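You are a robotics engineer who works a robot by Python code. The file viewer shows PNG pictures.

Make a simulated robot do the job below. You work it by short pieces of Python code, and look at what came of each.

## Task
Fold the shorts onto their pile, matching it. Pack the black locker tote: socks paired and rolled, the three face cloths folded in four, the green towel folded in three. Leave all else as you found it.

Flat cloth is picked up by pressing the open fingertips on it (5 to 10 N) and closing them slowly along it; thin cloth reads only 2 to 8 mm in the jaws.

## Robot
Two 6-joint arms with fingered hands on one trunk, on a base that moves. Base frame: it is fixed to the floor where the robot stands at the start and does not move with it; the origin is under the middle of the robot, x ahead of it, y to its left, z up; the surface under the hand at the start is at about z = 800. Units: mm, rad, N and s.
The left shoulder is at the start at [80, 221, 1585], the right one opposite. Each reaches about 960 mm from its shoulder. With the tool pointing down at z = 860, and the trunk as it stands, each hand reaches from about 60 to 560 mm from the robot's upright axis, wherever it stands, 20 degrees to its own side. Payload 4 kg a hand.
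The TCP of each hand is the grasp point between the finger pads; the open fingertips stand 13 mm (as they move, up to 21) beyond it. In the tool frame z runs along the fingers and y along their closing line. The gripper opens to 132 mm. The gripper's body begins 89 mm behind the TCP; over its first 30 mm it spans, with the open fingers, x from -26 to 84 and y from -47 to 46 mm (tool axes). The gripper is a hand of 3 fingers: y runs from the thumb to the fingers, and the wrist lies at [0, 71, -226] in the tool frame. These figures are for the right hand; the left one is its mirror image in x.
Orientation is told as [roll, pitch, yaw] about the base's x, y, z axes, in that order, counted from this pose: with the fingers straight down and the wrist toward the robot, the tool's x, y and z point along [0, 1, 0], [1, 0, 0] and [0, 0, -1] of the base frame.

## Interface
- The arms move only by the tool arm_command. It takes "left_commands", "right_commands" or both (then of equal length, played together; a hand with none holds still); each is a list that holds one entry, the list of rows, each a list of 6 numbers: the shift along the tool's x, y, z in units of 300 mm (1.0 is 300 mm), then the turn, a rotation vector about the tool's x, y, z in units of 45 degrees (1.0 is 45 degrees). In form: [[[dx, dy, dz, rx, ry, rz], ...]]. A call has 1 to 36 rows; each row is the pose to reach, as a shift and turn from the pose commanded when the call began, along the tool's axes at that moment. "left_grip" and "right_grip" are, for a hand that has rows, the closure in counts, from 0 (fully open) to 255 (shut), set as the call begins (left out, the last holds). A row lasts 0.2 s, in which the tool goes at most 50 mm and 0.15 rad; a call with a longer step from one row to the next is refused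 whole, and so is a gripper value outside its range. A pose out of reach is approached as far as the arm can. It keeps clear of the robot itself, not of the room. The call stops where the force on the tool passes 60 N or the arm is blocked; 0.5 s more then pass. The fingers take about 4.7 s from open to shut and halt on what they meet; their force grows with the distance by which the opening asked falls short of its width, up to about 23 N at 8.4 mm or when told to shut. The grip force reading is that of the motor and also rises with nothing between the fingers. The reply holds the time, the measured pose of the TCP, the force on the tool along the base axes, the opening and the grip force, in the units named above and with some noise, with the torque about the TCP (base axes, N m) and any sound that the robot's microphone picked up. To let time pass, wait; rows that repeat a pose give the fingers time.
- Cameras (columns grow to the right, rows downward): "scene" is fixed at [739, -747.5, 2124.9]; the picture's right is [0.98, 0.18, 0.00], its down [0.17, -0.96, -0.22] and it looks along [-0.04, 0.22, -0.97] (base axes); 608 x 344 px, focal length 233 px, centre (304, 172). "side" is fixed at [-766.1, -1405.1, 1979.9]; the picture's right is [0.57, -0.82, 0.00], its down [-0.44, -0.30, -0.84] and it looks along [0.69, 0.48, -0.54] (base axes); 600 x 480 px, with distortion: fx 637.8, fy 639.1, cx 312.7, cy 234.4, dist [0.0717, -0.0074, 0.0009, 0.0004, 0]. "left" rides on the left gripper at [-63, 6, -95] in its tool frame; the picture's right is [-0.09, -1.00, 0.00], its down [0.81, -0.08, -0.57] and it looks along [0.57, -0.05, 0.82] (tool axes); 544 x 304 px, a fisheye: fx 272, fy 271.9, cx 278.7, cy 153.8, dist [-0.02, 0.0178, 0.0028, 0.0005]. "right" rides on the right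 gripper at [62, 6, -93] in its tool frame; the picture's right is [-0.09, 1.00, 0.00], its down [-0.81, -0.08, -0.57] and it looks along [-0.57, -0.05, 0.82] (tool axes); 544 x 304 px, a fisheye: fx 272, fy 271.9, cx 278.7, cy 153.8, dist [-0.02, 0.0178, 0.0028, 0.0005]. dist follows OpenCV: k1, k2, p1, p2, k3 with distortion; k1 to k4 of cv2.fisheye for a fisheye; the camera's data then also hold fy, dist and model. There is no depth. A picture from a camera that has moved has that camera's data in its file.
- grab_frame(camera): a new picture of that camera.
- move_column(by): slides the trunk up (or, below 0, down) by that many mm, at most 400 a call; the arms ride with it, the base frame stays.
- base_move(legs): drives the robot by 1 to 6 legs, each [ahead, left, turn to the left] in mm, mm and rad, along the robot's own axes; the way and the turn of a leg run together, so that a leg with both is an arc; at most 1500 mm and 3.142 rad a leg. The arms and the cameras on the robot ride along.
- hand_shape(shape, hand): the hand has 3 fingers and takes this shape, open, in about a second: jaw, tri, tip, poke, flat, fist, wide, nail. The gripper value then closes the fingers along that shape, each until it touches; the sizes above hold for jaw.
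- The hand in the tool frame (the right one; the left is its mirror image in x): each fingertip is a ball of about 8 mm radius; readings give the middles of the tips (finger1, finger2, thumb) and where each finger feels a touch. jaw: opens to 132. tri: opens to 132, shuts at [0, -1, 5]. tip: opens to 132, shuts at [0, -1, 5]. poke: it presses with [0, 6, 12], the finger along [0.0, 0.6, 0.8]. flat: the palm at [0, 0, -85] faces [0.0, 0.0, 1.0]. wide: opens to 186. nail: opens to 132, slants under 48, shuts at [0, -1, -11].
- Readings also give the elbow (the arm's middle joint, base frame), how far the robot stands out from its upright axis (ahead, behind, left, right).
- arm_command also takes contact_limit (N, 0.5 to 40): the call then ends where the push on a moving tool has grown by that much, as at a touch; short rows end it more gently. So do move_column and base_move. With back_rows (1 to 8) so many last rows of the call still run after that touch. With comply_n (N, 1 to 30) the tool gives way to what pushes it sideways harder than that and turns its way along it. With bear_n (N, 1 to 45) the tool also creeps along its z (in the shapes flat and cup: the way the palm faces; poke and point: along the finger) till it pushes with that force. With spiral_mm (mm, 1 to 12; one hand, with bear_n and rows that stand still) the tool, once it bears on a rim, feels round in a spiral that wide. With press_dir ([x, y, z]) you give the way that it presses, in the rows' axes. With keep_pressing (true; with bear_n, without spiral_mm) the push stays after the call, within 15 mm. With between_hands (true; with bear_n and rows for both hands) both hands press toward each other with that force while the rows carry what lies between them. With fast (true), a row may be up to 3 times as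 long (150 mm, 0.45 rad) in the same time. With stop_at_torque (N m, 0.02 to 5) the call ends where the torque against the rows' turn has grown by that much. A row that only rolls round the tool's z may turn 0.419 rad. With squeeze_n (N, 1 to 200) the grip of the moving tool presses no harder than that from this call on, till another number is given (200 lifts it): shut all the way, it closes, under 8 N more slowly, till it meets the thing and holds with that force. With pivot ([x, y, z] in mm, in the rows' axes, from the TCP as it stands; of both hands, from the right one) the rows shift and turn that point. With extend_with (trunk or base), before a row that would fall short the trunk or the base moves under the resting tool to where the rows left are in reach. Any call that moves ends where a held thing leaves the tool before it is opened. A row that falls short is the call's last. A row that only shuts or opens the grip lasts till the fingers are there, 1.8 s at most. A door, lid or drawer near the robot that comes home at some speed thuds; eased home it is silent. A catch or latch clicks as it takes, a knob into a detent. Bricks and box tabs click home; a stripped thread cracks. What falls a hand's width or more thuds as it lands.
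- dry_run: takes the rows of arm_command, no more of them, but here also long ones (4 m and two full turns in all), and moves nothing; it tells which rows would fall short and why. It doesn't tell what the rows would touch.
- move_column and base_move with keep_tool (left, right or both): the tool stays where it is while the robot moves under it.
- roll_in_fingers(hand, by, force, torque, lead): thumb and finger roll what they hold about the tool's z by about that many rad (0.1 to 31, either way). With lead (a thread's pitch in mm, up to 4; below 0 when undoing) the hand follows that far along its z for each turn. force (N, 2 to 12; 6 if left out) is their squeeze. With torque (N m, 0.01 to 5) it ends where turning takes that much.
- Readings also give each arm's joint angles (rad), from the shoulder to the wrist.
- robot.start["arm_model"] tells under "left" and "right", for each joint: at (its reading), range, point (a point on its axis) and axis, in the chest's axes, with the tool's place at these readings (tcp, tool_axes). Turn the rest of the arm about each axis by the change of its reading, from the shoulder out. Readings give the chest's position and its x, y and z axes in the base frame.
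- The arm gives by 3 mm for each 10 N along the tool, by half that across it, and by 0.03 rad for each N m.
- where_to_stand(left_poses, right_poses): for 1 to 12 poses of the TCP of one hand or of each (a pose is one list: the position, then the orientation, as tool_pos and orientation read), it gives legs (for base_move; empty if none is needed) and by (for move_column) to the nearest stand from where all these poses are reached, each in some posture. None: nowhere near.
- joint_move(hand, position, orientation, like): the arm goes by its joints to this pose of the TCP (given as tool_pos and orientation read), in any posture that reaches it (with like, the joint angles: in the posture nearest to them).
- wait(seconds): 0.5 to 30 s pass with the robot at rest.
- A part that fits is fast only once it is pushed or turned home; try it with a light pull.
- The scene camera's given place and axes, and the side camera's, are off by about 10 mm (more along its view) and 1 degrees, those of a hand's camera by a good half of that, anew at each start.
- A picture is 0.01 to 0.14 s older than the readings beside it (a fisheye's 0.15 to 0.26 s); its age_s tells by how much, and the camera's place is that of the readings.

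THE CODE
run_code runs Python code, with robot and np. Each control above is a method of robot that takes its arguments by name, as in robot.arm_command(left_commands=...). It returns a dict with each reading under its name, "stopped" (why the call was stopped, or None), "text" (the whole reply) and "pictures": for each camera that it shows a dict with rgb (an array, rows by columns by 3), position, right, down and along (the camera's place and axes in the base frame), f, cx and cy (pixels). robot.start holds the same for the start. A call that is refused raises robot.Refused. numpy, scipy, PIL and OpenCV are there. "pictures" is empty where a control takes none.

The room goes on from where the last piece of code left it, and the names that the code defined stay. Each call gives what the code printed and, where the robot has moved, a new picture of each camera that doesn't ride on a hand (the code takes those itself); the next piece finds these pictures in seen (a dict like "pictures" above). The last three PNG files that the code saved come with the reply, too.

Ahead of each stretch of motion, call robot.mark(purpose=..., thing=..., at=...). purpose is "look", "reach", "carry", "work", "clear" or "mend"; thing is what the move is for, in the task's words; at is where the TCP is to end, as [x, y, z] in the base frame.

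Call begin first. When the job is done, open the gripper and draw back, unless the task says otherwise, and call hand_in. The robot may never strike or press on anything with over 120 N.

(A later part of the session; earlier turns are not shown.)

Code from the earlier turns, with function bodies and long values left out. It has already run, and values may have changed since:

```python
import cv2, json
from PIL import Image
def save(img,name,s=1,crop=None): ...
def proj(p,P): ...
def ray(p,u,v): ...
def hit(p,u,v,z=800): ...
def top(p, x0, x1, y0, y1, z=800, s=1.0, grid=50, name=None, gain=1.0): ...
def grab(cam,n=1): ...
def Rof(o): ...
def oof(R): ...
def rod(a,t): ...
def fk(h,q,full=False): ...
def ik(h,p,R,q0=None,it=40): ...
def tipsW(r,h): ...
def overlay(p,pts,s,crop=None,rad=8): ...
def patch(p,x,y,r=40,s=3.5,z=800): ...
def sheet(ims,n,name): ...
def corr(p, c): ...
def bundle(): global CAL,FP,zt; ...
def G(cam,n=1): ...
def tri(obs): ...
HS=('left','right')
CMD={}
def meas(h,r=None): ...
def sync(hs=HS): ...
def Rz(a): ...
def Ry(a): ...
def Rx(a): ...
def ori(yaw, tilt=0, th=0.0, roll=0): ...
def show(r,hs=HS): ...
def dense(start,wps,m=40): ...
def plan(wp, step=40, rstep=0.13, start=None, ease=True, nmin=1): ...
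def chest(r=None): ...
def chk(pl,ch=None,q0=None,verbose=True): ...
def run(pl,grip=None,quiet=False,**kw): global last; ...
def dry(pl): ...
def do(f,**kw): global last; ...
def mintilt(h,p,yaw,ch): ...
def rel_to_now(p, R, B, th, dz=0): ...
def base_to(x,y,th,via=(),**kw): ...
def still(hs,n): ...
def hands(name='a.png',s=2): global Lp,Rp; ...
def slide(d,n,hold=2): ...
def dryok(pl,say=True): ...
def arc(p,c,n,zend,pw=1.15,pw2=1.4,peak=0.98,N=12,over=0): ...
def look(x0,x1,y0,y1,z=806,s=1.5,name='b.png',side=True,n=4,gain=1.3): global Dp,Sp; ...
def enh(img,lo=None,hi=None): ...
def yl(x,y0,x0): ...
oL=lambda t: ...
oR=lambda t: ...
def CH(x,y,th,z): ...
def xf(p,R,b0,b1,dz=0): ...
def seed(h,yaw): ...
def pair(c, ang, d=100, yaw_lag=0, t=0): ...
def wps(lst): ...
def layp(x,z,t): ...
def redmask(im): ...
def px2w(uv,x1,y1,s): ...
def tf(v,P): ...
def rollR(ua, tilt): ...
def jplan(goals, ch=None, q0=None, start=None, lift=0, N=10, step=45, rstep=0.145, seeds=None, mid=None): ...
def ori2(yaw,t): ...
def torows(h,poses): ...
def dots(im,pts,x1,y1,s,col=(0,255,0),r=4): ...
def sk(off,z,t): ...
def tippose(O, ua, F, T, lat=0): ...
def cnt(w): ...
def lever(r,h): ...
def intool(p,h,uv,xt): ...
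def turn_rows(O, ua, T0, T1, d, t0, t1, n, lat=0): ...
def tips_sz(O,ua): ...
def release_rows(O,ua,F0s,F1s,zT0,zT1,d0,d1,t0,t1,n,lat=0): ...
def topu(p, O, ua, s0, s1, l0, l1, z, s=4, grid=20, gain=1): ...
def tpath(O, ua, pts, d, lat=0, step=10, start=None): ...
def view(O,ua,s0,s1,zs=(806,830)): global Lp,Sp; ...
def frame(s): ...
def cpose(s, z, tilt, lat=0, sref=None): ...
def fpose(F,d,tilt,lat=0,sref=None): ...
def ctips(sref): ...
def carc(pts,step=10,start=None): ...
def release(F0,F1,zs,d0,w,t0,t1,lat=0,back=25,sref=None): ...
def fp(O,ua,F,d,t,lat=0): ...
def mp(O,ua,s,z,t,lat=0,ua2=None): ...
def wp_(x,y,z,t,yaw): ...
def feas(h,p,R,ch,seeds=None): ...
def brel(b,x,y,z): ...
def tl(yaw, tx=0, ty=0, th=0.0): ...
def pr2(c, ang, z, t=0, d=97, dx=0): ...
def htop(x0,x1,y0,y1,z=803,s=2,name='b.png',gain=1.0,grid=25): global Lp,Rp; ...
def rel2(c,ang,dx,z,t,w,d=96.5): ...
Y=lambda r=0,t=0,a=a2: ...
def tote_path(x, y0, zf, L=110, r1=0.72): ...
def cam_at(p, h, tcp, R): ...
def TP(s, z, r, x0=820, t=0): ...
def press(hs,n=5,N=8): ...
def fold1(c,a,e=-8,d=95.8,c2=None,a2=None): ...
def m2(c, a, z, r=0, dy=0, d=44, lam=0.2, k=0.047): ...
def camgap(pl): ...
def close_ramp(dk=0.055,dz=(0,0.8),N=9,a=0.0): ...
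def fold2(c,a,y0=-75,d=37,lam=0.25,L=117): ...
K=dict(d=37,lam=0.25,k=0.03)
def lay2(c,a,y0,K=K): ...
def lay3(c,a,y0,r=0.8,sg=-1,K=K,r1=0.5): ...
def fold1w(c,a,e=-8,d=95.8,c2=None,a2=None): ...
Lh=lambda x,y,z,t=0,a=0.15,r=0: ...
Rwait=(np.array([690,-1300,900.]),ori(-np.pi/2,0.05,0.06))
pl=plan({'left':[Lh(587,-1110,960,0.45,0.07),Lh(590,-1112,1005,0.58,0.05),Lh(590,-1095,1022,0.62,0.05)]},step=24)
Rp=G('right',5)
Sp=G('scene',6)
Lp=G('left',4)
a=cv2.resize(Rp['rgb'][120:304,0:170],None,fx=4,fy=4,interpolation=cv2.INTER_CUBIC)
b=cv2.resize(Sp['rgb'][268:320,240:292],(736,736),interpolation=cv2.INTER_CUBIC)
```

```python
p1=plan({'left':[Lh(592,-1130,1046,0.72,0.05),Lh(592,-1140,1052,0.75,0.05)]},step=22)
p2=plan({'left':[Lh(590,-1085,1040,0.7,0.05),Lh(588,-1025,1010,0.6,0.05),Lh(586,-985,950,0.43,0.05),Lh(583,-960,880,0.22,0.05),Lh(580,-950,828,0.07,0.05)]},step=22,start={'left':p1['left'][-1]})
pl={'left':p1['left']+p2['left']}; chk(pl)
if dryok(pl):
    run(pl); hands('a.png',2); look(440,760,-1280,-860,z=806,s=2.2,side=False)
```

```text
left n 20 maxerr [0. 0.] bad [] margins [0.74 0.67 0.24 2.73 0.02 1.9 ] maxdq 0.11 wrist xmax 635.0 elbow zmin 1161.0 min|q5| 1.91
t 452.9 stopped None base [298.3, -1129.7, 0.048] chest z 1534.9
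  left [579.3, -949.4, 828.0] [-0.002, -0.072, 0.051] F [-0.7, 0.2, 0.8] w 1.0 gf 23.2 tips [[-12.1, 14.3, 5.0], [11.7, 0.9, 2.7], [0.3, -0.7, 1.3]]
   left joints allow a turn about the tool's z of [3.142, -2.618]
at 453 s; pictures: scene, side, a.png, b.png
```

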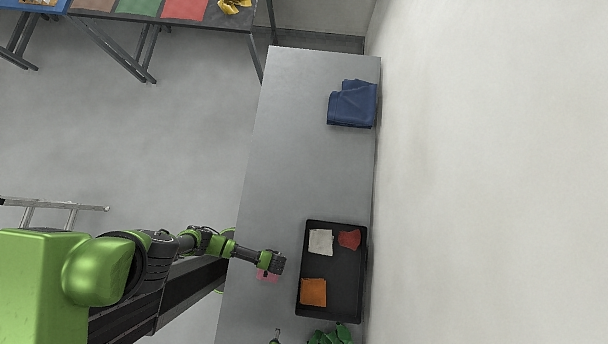

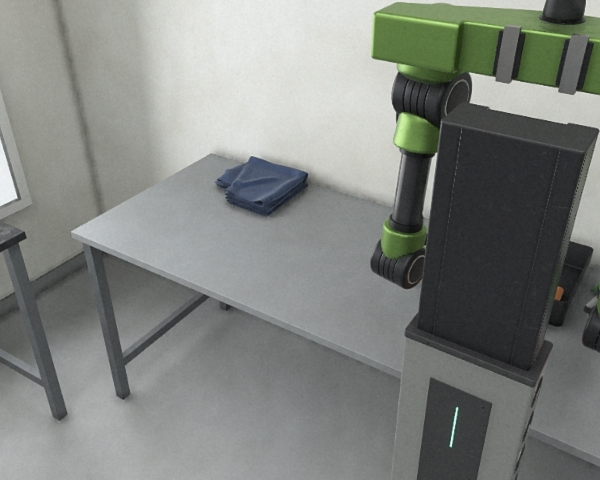

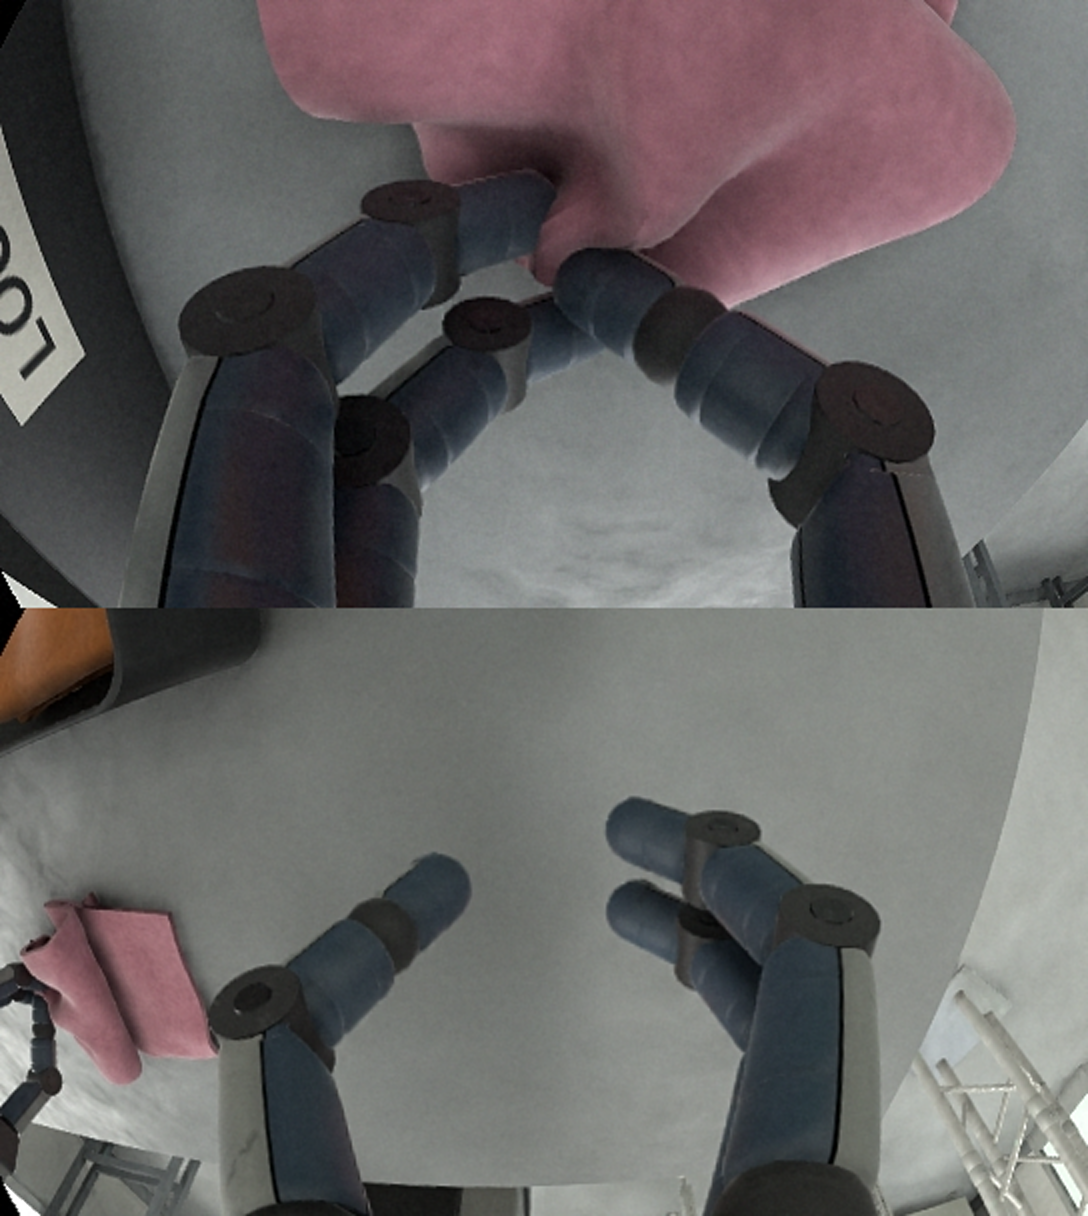

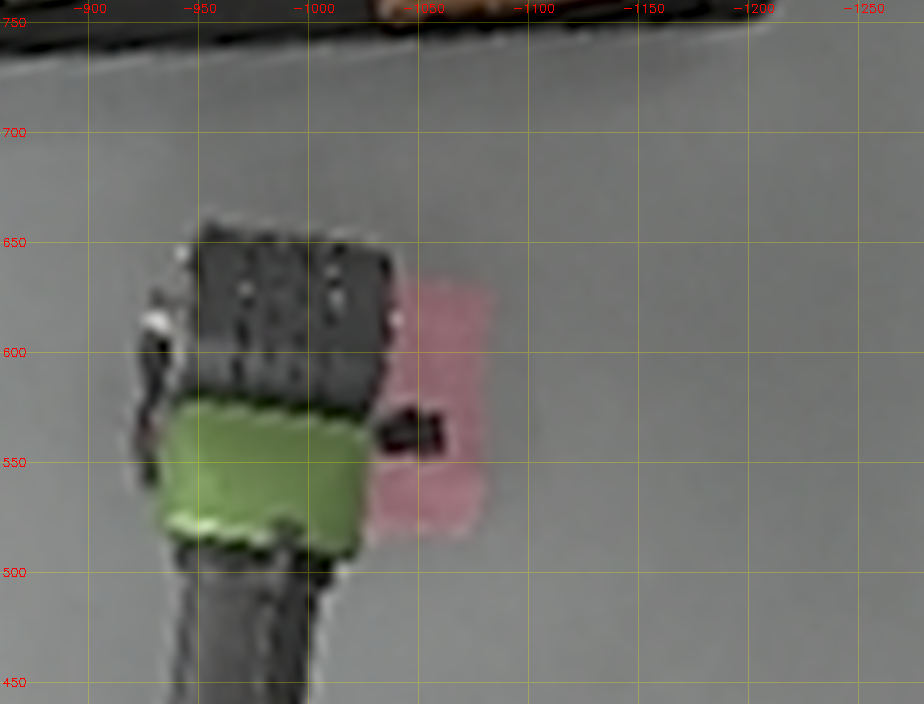

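```python
cc=np.array([578,-958.])
mid={'left':(np.array([512,-958+70,885.]),ori(0.85,0.38,0.05)),'right':(np.array([640,-958-100,885.]),ori(-np.pi/2,-0.1,0.05))}
seq=[{'left':Lh(578,-840,870,0.25,0.05),'right':(np.array([660,-1130,890.]),ori(-np.pi/2,0,0.05))},mid,m2(cc,0.05,862,d=58,lam=.235,k=.054),m2(cc,0.05,820,d=39,lam=.235,k=.054),m2(cc,0.05,895,0.42,dy=25,**K),m2(cc,0.05,934,0.82,dy=50,**K),m2(cc,0.05,897,0.82,dy=-60,**K),m2(cc,0.05,826,0.5,dy=-145,**K)]
pl=plan(wps(seq),step=45); chk(pl); print(dryok(wps(seq)))
```

```text
left n 30 maxerr [0.02 0.  ] bad [] margins [0.74 0.45 0.48 2.14 0.01 0.41] maxdq 0.23 wrist xmax 630.0 elbow zmin 1160.0 min|q5| 0.99
right n 30 maxerr [0.02 0.  ] bad [] margins [1.07 0.93 0.78 1.25 0.42 0.77] maxdq 0.16 wrist xmax 688.0 elbow zmin 1158.0 min|q5| 1.01
arms apart min 128 at 21
left hand would fall short: row 2, 3 (row 2: the arm would meet the robot's body; short by 64.0 mm and 0.663 rad; another posture of the arm reaches the last pose; with extend_with the robot looks for a place from which the rows are in reach)
False
at 453 s; pictures: scene, side
```

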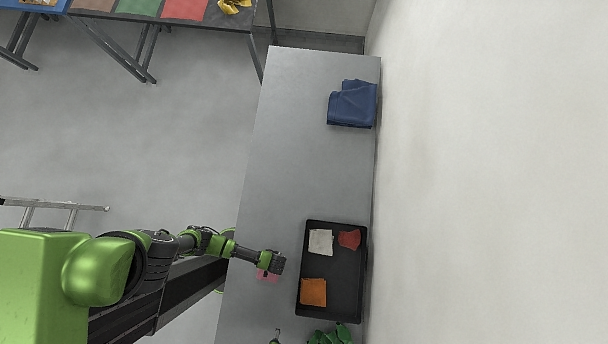

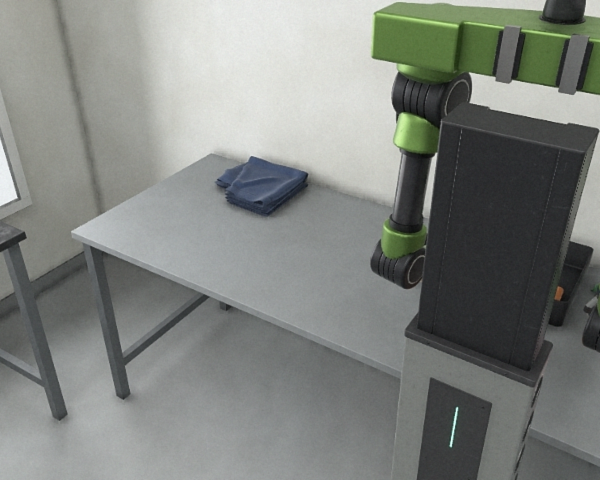

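```python
cc=np.array([598,-960.])
out=[Lh(583,-945,880,0.23,0.05),Lh(588,-925,945,0.44,0.05),Lh(592,-895,950,0.46,0.05),Lh(596,-858,895,0.28,0.05),Lh(598,-832,828,0.07,0.05)]
pl=plan({'left':out},step=22); chk(pl); print(dryok(pl))
Rq=(np.array([660,-1130,890.]),ori(-np.pi/2,0,0.05))
for xm,tm in ((590,0.34),(575,0.3)):
    mid={'left':(np.array([xm,-905,880.]),ori(0.85,tm,0.05)),'right':(np.array([680,-1040,885.]),ori(-np.pi/2,-0.1,0.05))}
    seq=[{'left':Lh(598,-840,870,0.25,0.05),'right':Rq},mid,m2(cc,0.05,862,d=52,lam=.235,k=.054),m2(cc,0.05,820,d=39,lam=.235,k=.054),m2(cc,0.05,895,0.42,dy=25,**K),m2(cc,0.05,934,0.82,dy=50,**K),m2(cc,0.05,897,0.82,dy=-60,**K),m2(cc,0.05,826,0.5,dy=-145,**K)]
    pl2=plan(wps(seq),step=45); chk(pl2); print(dryok(pl2))
```

```text
left n 15 maxerr [0. 0.] bad [] margins [1.66 0.65 0.4  2.73 0.   2.77] maxdq 0.11 wrist xmax 653.0 elbow zmin 1159.0 min|q5| 1.91
True
left n 30 maxerr [0.02 0.  ] bad [] margins [0.79 0.53 0.5  2.15 0.01 0.47] maxdq 0.21 wrist xmax 633.0 elbow zmin 1159.0 min|q5| 1.02
right n 30 maxerr [0.02 0.  ] bad [] margins [1.11 0.92 0.77 1.26 0.42 0.8 ] maxdq 0.16 wrist xmax 709.0 elbow zmin 1158.0 min|q5| 1.02
arms apart min 128 at 21
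True
left n 30 maxerr [0.02 0.  ] bad [] margins [0.79 0.53 0.5  2.15 0.   0.47] maxdq 0.21 wrist xmax 634.0 elbow zmin 1159.0 min|q5| 1.02
right n 30 maxerr [0.02 0.  ] bad [] margins [1.11 0.92 0.77 1.26 0.42 0.8 ] maxdq 0.16 wrist xmax 709.0 elbow zmin 1158.0 min|q5| 1.02
arms apart min 128 at 21
True
at 453 s; pictures: scene, side
```

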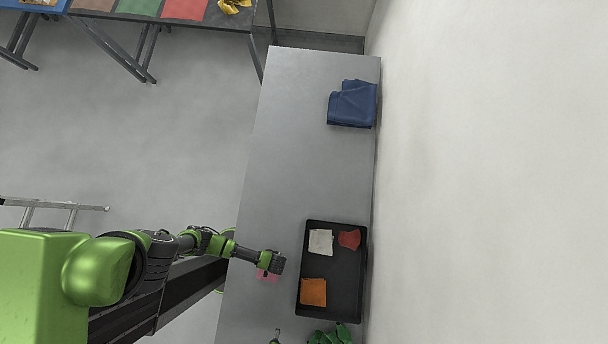

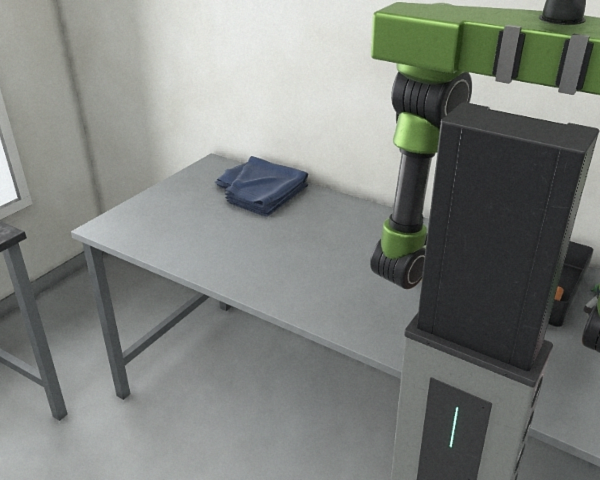

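```python
robot.mark(purpose='mend',thing='pink face cloth',at=[594,-832,828])
out=[Lh(582,-947,880,0.25,0.04),Lh(586,-927,945,0.46,0.02),Lh(589,-895,950,0.48,0.0),Lh(592,-858,895,0.3,-0.01),Lh(594,-832,828,0.09,-0.02)]
Rq=(np.array([672,-1110,885.]),ori(-np.pi/2,-0.05,0.0))
Rs=[(Rwait[0]+(Rq[0]-Rwait[0])*s,Rq[1]) for s in (0.15,0.4,0.55,0.8,1)]
pl=plan({'left':out,'right':Rs},step=22); chk(pl)
if dryok(pl):
    run(pl); hands('a.png',2); look(440,760,-1180,-760,z=806,s=2.2,side=False)
```

```text
left n 15 maxerr [0.01 0.  ] bad [] margins [1.64 0.63 0.39 2.7  0.02 2.72] maxdq 0.13 wrist xmax 644.0 elbow zmin 1160.0 min|q5| 1.88
right n 15 maxerr [0. 0.] bad [] margins [1.42 0.95 0.79 2.16 0.38 1.02] maxdq 0.07 wrist xmax 699.0 elbow zmin 1158.0 min|q5| 1.27
arms apart min 283 at 14
t 456.5 stopped None base [298.3, -1129.7, 0.048] chest z 1534.8
  left [592.8, -831.7, 827.8] [0.002, -0.089, -0.016] F [-0.5, 0.2, 0.9] w 1.0 gf 22.9 tips [[-12.1, 13.6, 4.5], [11.7, 0.9, 2.7], [0.3, -0.7, 1.3]]
  right [672.5, -1109.3, 885.1] [-0.045, -0.002, -1.573] F [1.9, -0.2, 0.0] w 33.4 gf 0.0 tips [[12.1, 25.5, 4.7], [-11.7, 24.2, 4.9], [-0.1, -25.5, 4.8]]
   left joints allow a turn about the tool's z of [2.443, -2.269]
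   right joints allow a turn about the tool's z of [0.698, -1.222]
at 457 s; pictures: scene, side, a.png, b.png
```

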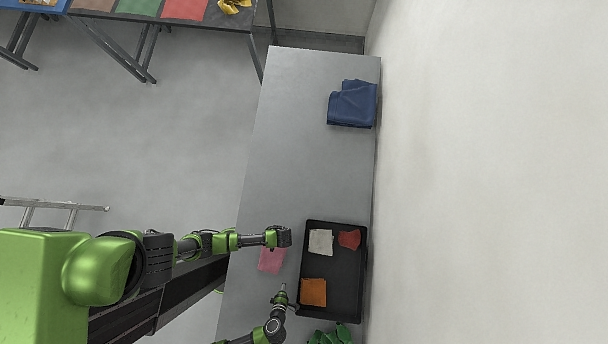

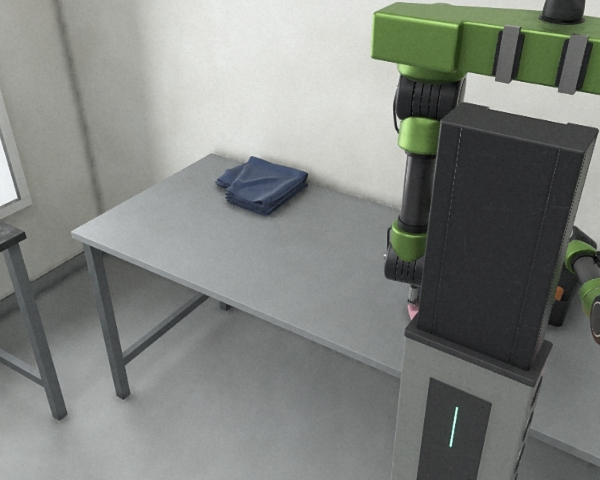

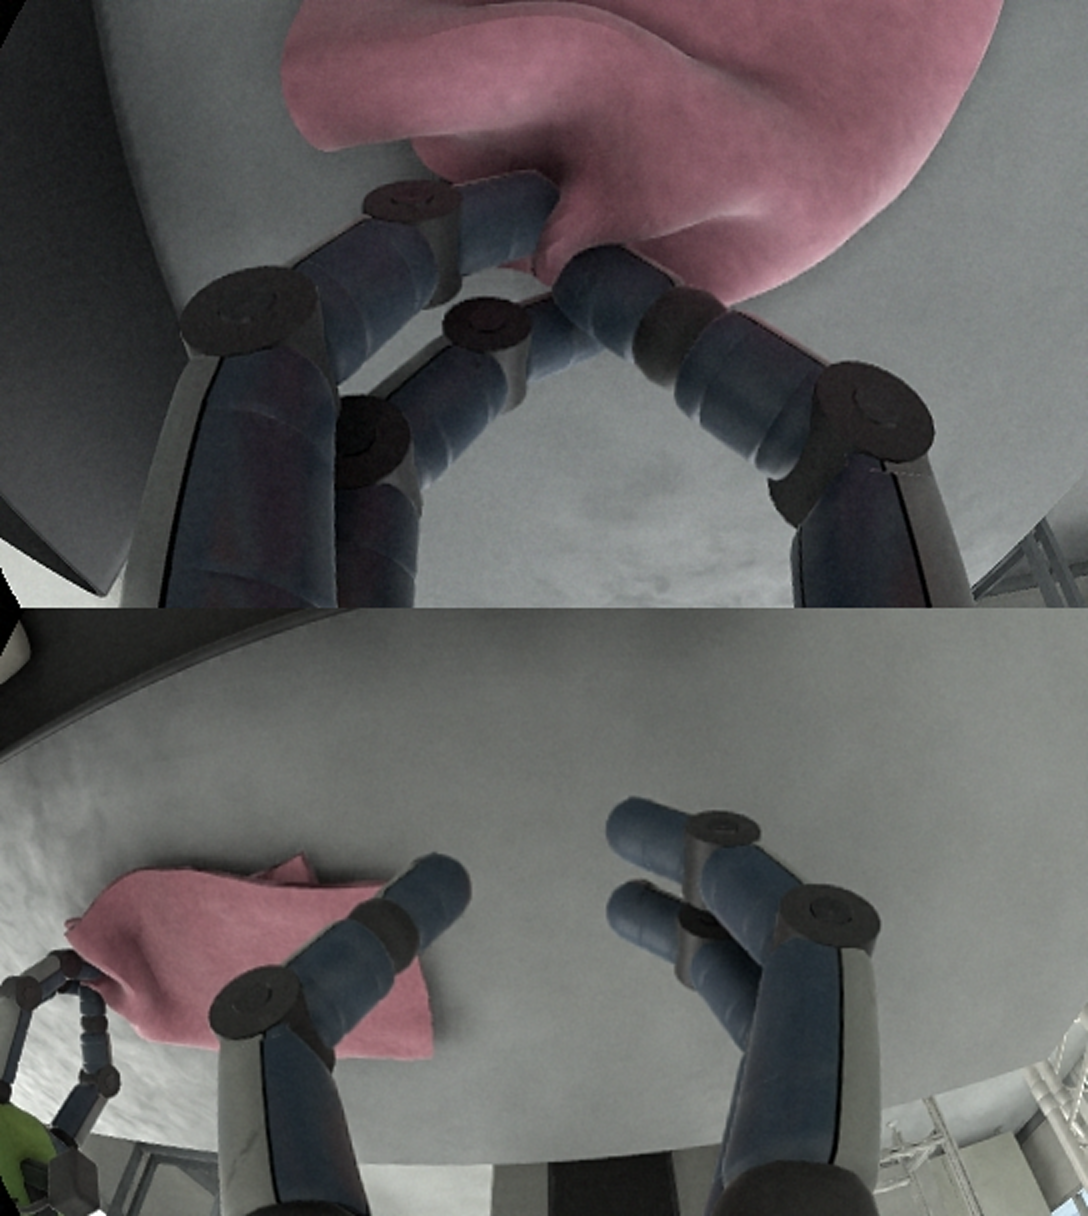

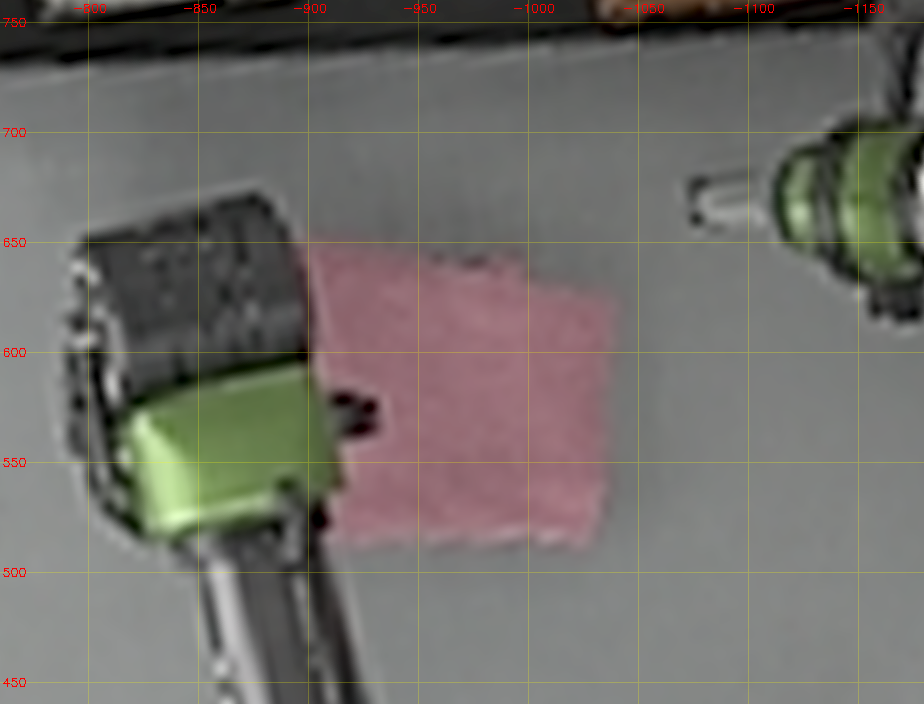

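```python
robot.mark(purpose='clear',thing='pink face cloth',at=[612,-815,885])
rows=[Lh(594,-832+1.5*i,828+0.5*i,0.09,-0.02) for i in range(1,8)]
p2=plan({'left':[Lh(598,-815,852,0.18,0.1),(np.array([612,-800,885.]),ori(0.5,0.3,0.0))]},step=18,start={'left':rows[-1]},ease=False)
pl={'left':rows+p2['left']}; chk(pl)
if dryok(pl):
    run(pl,grip={'left':cnt(36)}); hands('a.png',2); htop(470,700,-1080,-760,z=806,s=2.2); look(440,760,-1130,-740,z=806,s=2.2,side=False,name='c.png')
```

```text
left n 12 maxerr [0.03 0.  ] bad [] margins [1.4  0.89 0.75 2.68 0.02 2.68] maxdq 0.09 wrist xmax 644.0 elbow zmin 1160.0 min|q5| 1.97
t 459.6 stopped None base [298.3, -1129.7, 0.048] chest z 1534.8
  left [610.9, -798.7, 884.1] [-0.147, -0.26, 0.522] F [-1.2, -0.3, -1.5] w 36.0 gf 0.0 tips [[-11.6, 26.5, 4.4], [12.0, 26.2, 4.9], [0.6, -26.9, 4.3]]
   left joints allow a turn about the tool's z of [2.443, -1.571]
at 460 s; pictures: scene, side, a.png, b.png, c.png
```

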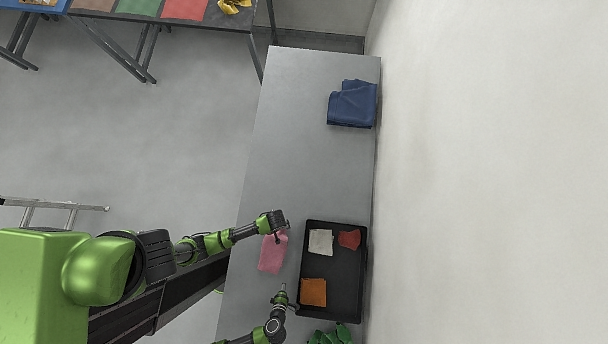

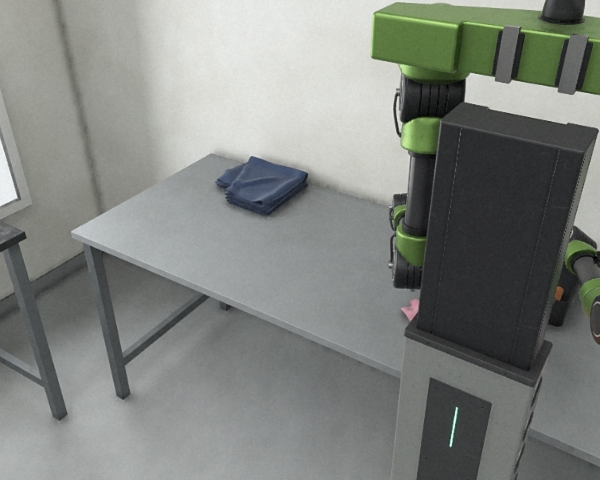

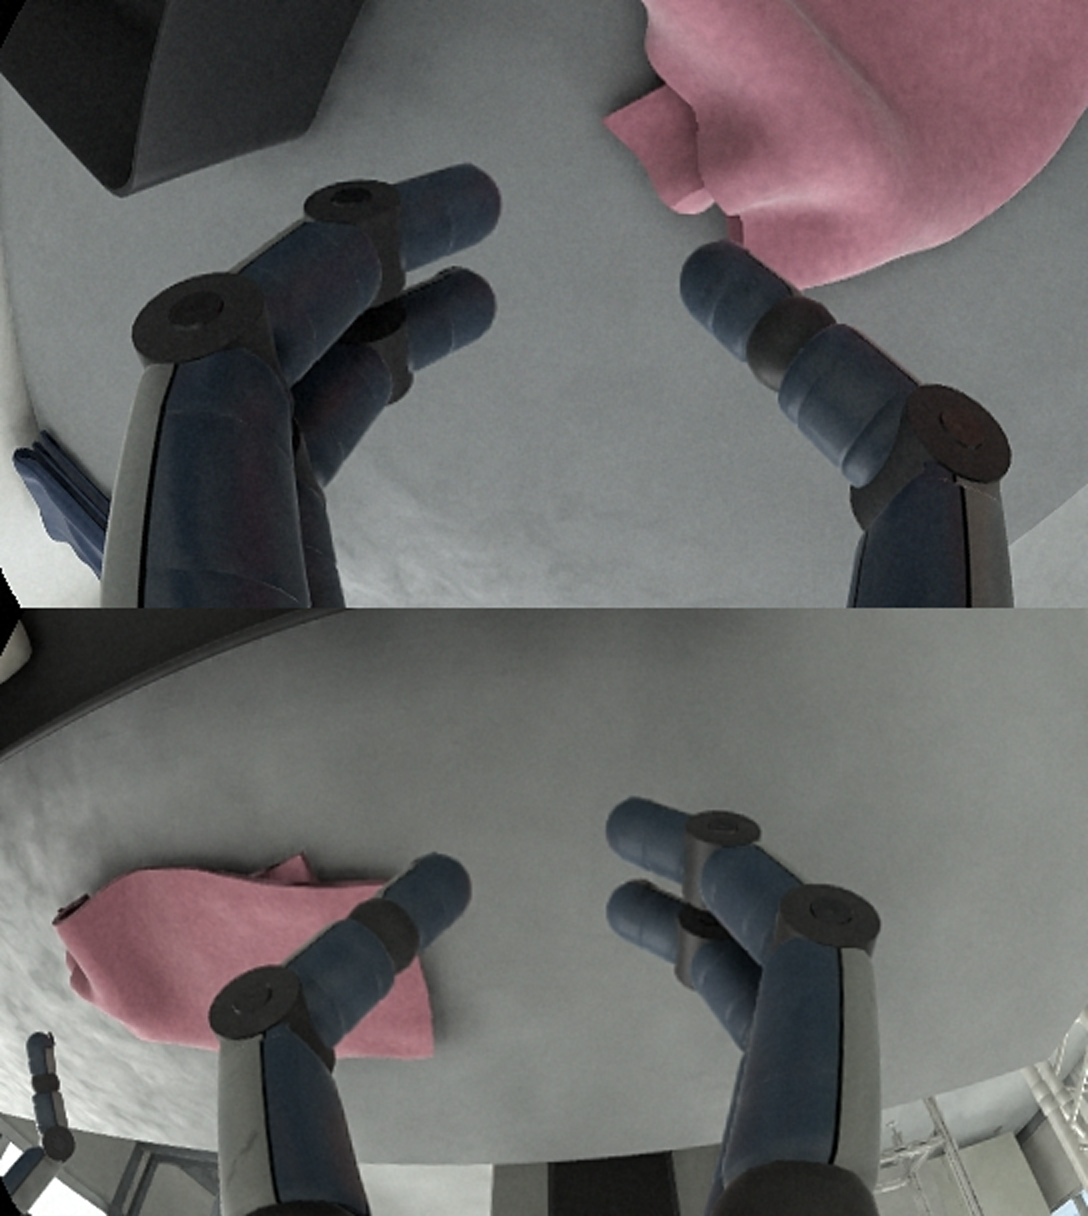

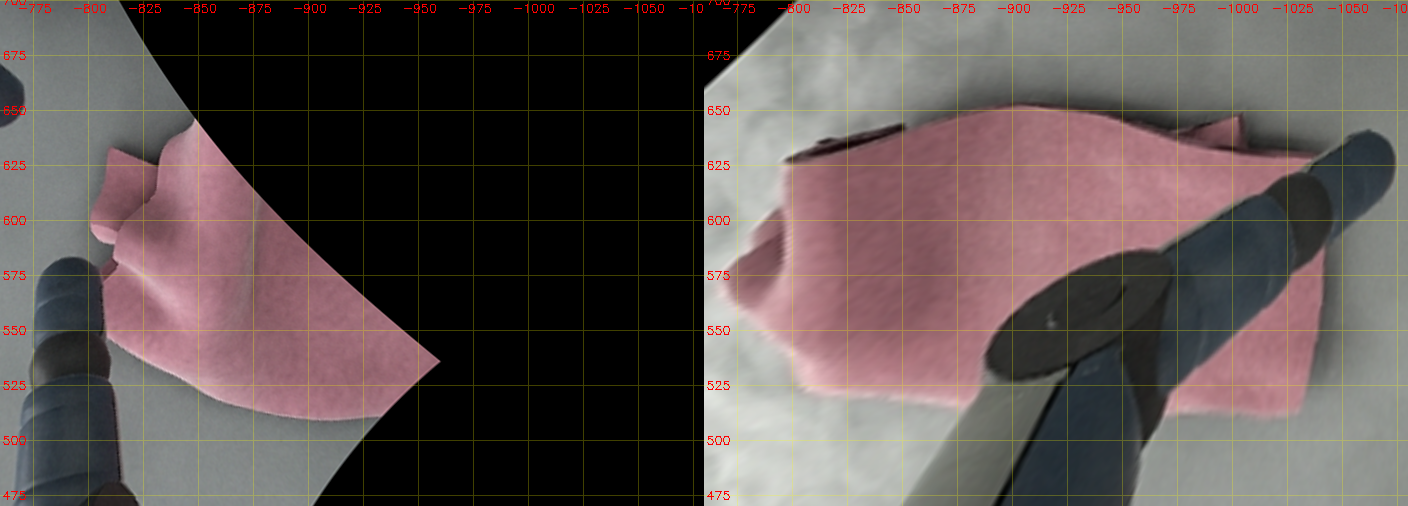

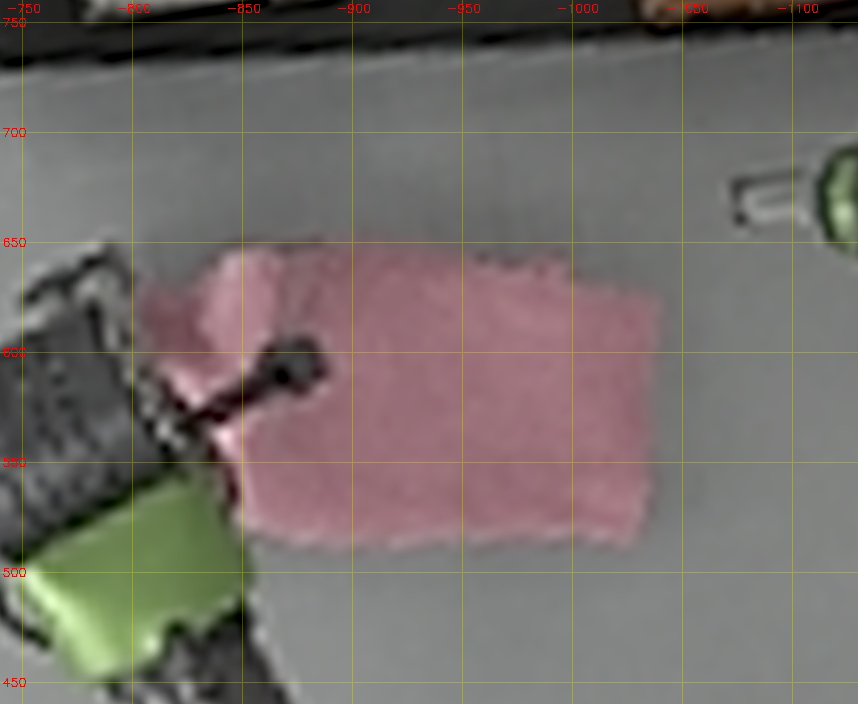

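```python
robot.mark(purpose='mend',thing='pink face cloth',at=[638,-860,818])
YL=lambda x,y,z,t=0,a=0,r=0:(np.array([x,y,z],float),ori(np.pi/2,t,a,r))
YR=lambda x,y,z,t=0,a=0,r=0:(np.array([x,y,z],float),ori(-np.pi/2,t,a,r))
pl=plan({'left':[(np.array([630,-825,885.]),ori(1.05,0.2,0)),YL(645,-860,868,-0.1)],'right':[YR(655,-1070,880,-0.08),YR(632,-1028,866,-0.1)]},step=25); chk(pl); print(camgap(pl))
if dryok(pl):
    run(pl,grip={'left':cnt(40),'right':cnt(30)}); hands('a.png',2); htop(490,690,-1080,-770,z=807,s=2.3)
```

```text
left n 10 maxerr [0. 0.] bad [] margins [1.4  0.9  0.76 2.23 0.   1.7 ] maxdq 0.17 wrist xmax 668.0 elbow zmin 1158.0 min|q5| 1.81
right n 10 maxerr [0. 0.] bad [] margins [1.18 1.06 0.94 2.21 0.74 0.84] maxdq 0.03 wrist xmax 682.0 elbow zmin 1158.0 min|q5| 1.11
arms apart min 169 at 9
[167. 156. 147. 139. 132. 124. 118. 113. 103.  96.]
t 462.4 stopped None base [298.3, -1129.7, 0.048] chest z 1534.8
  left [643.5, -859.4, 866.7] [0.099, 0.003, 1.569] F [-0.8, 1.2, 0.0] w 39.6 gf 0.0 tips [[-12.6, 28.2, 6.2], [12.2, 27.9, 5.4], [0.4, -28.1, 4.0]]
  right [632.8, -1026.4, 865.4] [-0.096, -0.005, -1.571] F [1.5, -0.3, -0.3] w 31.1 gf 0.0 tips [[11.4, 23.6, 5.3], [-13.0, 23.0, 4.0], [0.1, -24.4, 3.8]]
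   left joints allow a turn about the tool's z of [0.349, -1.571]
   right joints allow a turn about the tool's z of [0.524, -1.571]
at 462 s; pictures: scene, side, a.png, b.png
```

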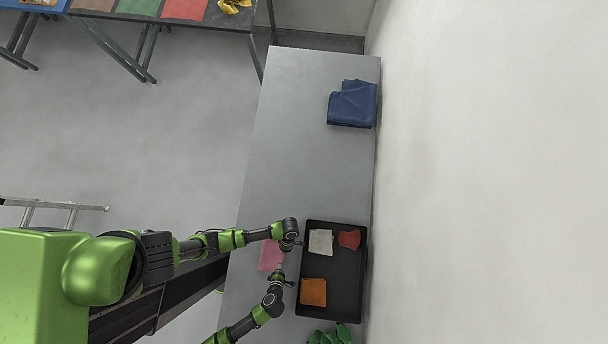

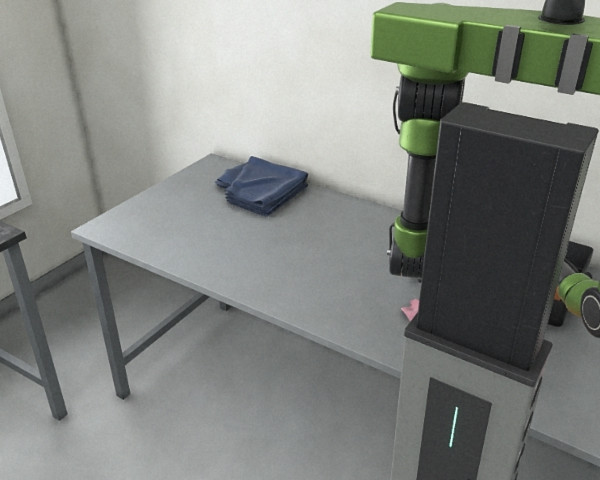

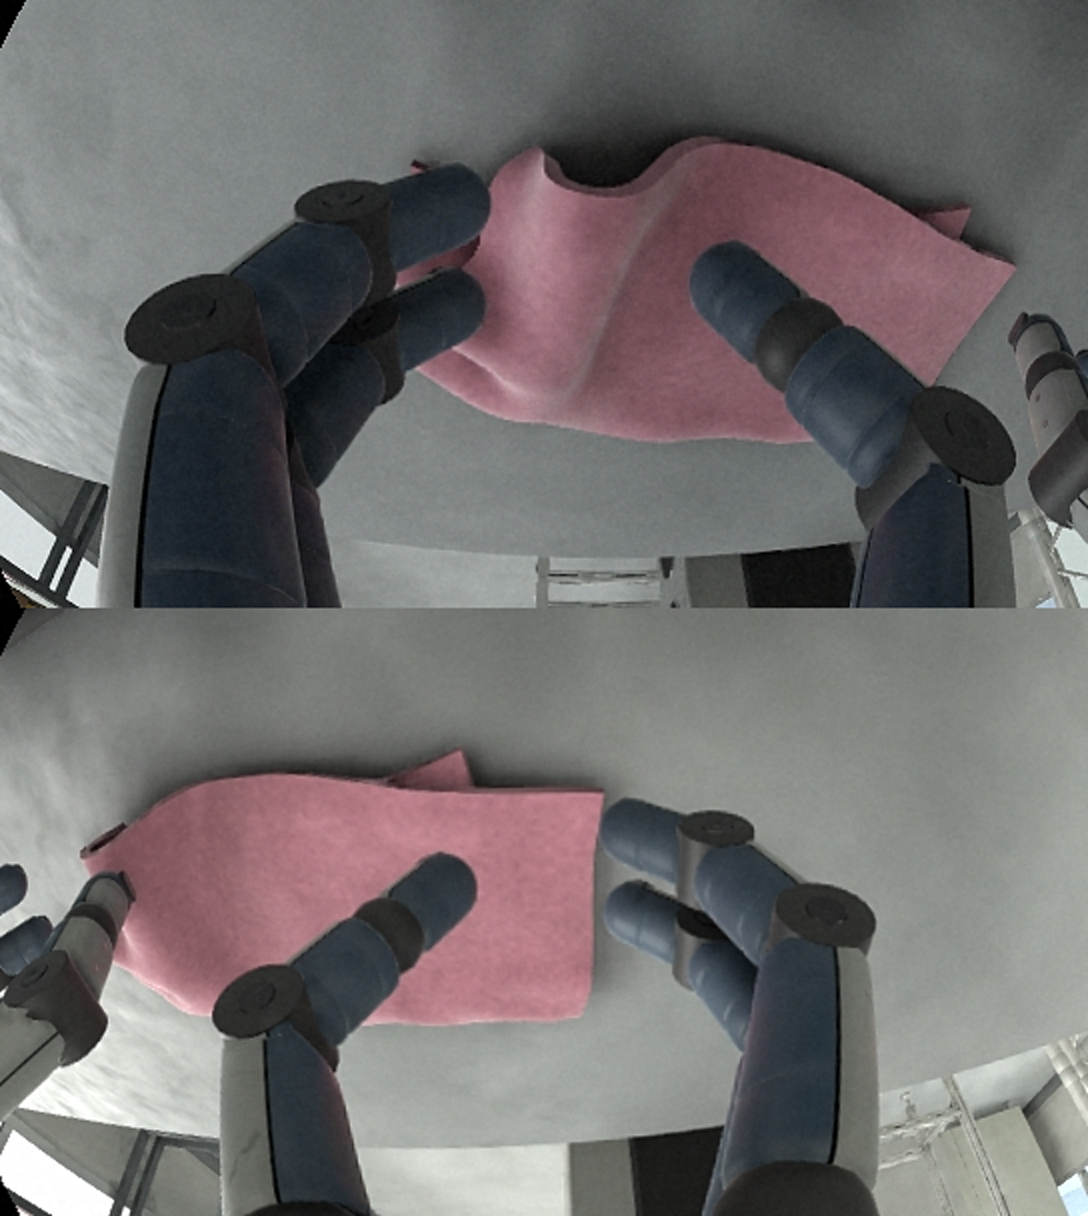

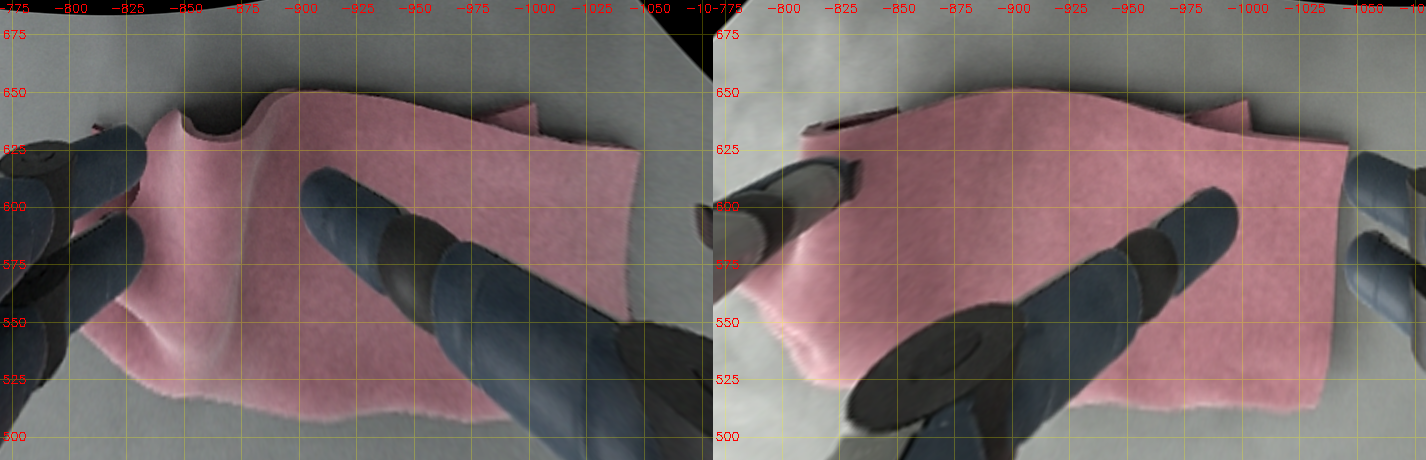

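```python
def hitx(p,u,v,x):
    D=ray(p,u,v); return p['position']+D*(x-p['position'][0])/D[0]
for x in (640,647,652): print(hitx(Lp,299,97,x).round())
print(tri([(Lp,(299,97)),(Rp,(41,122))]).round(), hit(Lp,271,73,802).round(), hit(Lp,355,69,803).round())
```

```text
[ 640. -863.  827.]
[ 647. -861.  840.]
[ 652. -860.  849.]
[ 650. -861.  842.] [ 641. -848.  802.] [ 650. -896.  803.]
at 462 s; pictures: none, as the robot has not moved
```

```python
pl=plan({'left':[YL(638,-862,846,-0.06),YL(634,-862,828,-0.03)],'right':[YR(618,-1022,840,-0.04),YR(611,-1018,821,0,-0.05)]},step=16); chk(pl)
if dryok(pl):
    run(pl,grip={'left':cnt(44),'right':cnt(31)},quiet=True); press(['right'],n=5,N=8)
    pR,RR=CMD['right']
    run({'left':[CMD['left']]*5,'right':[(pR-[0,0,0.3],RR)]*5},grip={h:255 for h in HS})
    hands('a.png',2)
```

```text
left n 5 maxerr [0. 0.] bad [] margins [1.53 0.98 0.96 2.23 0.22 1.71] maxdq 0.04 wrist xmax 664.0 elbow zmin 1158.0 min|q5| 1.67
right n 5 maxerr [0. 0.] bad [] margins [1.07 1.09 1.08 2.24 0.92 0.8 ] maxdq 0.08 wrist xmax 649.0 elbow zmin 1159.0 min|q5| 0.85
arms apart min 158 at 4
right at [612.4, -1016.5, 817.7] dF [ 0.4 -0.5  5.7] lever tool x,y -8 -15
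t 468.7 stopped None base [298.3, -1129.7, 0.048] chest z 1534.8
  left [633.0, -861.7, 826.9] [0.031, 0.0, 1.567] F [-0.9, -0.9, 0.1] w 0.0 gf 23.0 tips [[-11.2, 2.9, 5.7], [12.6, 5.1, 6.2], [-0.3, -11.5, 4.5]]
  right [612.7, -1015.4, 816.5] [0.0, 0.005, -1.618] F [1.1, 1.8, 5.1] w 4.4 gf 23.3 tips [[12.4, 1.0, 4.9], [-12.4, 2.5, 4.0], [-0.2, -12.9, 2.6]]
   left_mean force [-0.88, -0.95, 0.17]
   right_mean force [1.32, 1.44, 5.25]
   left joints allow a turn about the tool's z of [0.698, -1.571]
   right joints allow a turn about the tool's z of [0.349, -5.585]
at 469 s; pictures: scene, side, a.png
```

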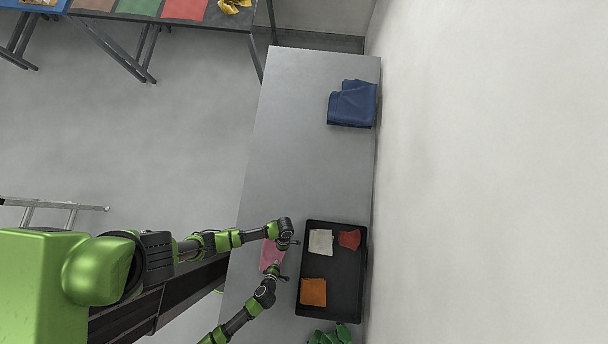

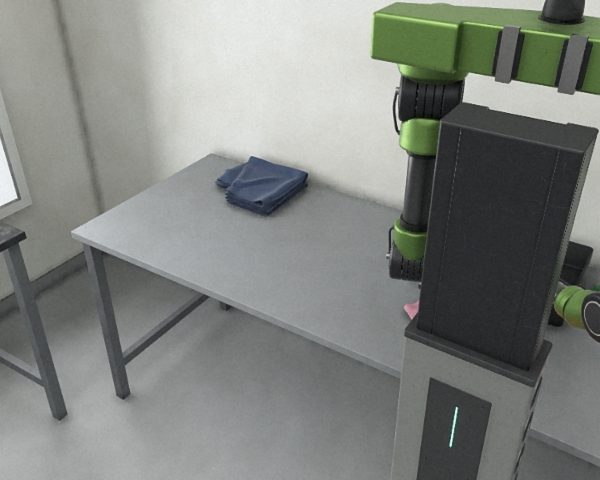

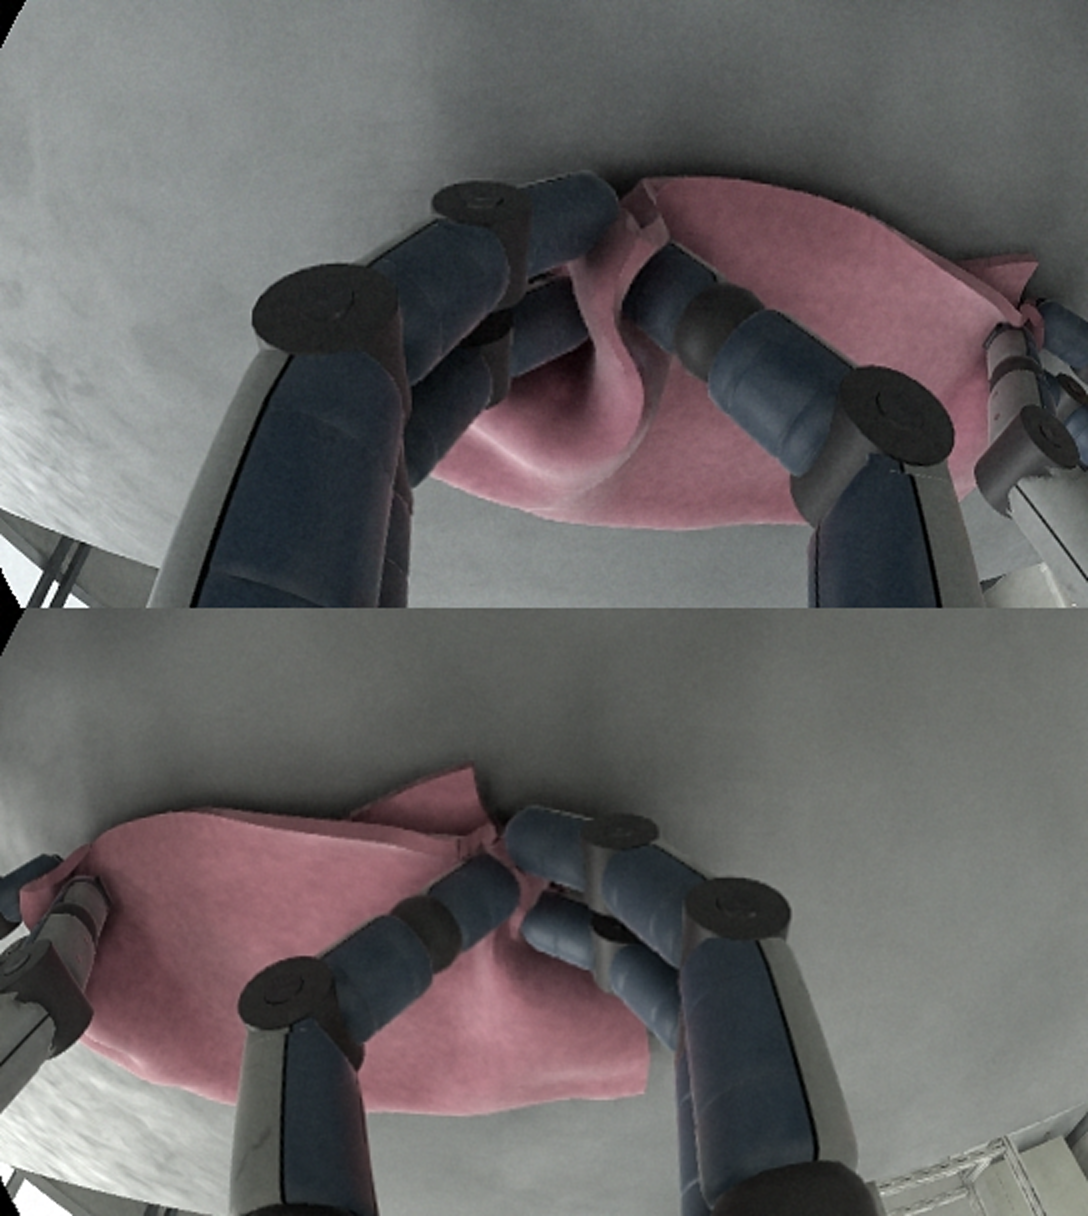

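```python
def hem2(x,y,z,t=0,a=0.047,d=77.5,r=0):
    u=np.array([-np.sin(a),np.cos(a),0]); c=np.array([x,y,z],float)
    return {'left':(c+u*d,ori(np.pi/2,t,a,r)),'right':(c-u*d,ori(-np.pi/2,t,a,-r))}
robot.mark(purpose='mend',thing='pink face cloth',at=[680,-1100,1062])
w0={'left':YL(630,-864,856,0.08,-0.03),'right':YR(610,-1017,849,0.1,-0.06)}
W=[w0,hem2(605,-955,935,0.35,-0.06),hem2(630,-1020,1030,0.55,0.0),hem2(680,-1100,1064,0.6)]
pl=plan(wps(W),step=26); chk(pl)
if dryok(pl):
    run(pl); hands('a.png',2); look(440,760,-1300,-900,z=1000,s=2,side=False)
```

```text
left n 15 maxerr [0.02 0.  ] bad [] margins [1.4  0.53 0.18 2.05 0.3  1.36] maxdq 0.13 wrist xmax 629.0 elbow zmin 1160.0 min|q5| 1.15
right n 15 maxerr [0.01 0.  ] bad [] margins [0.85 0.67 0.22 2.35 0.89 0.46] maxdq 0.14 wrist xmax 597.0 elbow zmin 1158.0 min|q5| 0.82
arms apart min 154 at 2
left hand would fall short: row 5, 6, 7, 8, 9, 10, 11, 12, 13, 14, 15 (row 5: the arm would meet the robot's body; short by 19.0 mm and 0.052 rad; another posture of the arm reaches the last pose; with extend_with the robot looks for a place from which the rows are in reach)
at 469 s; pictures: scene, side
```

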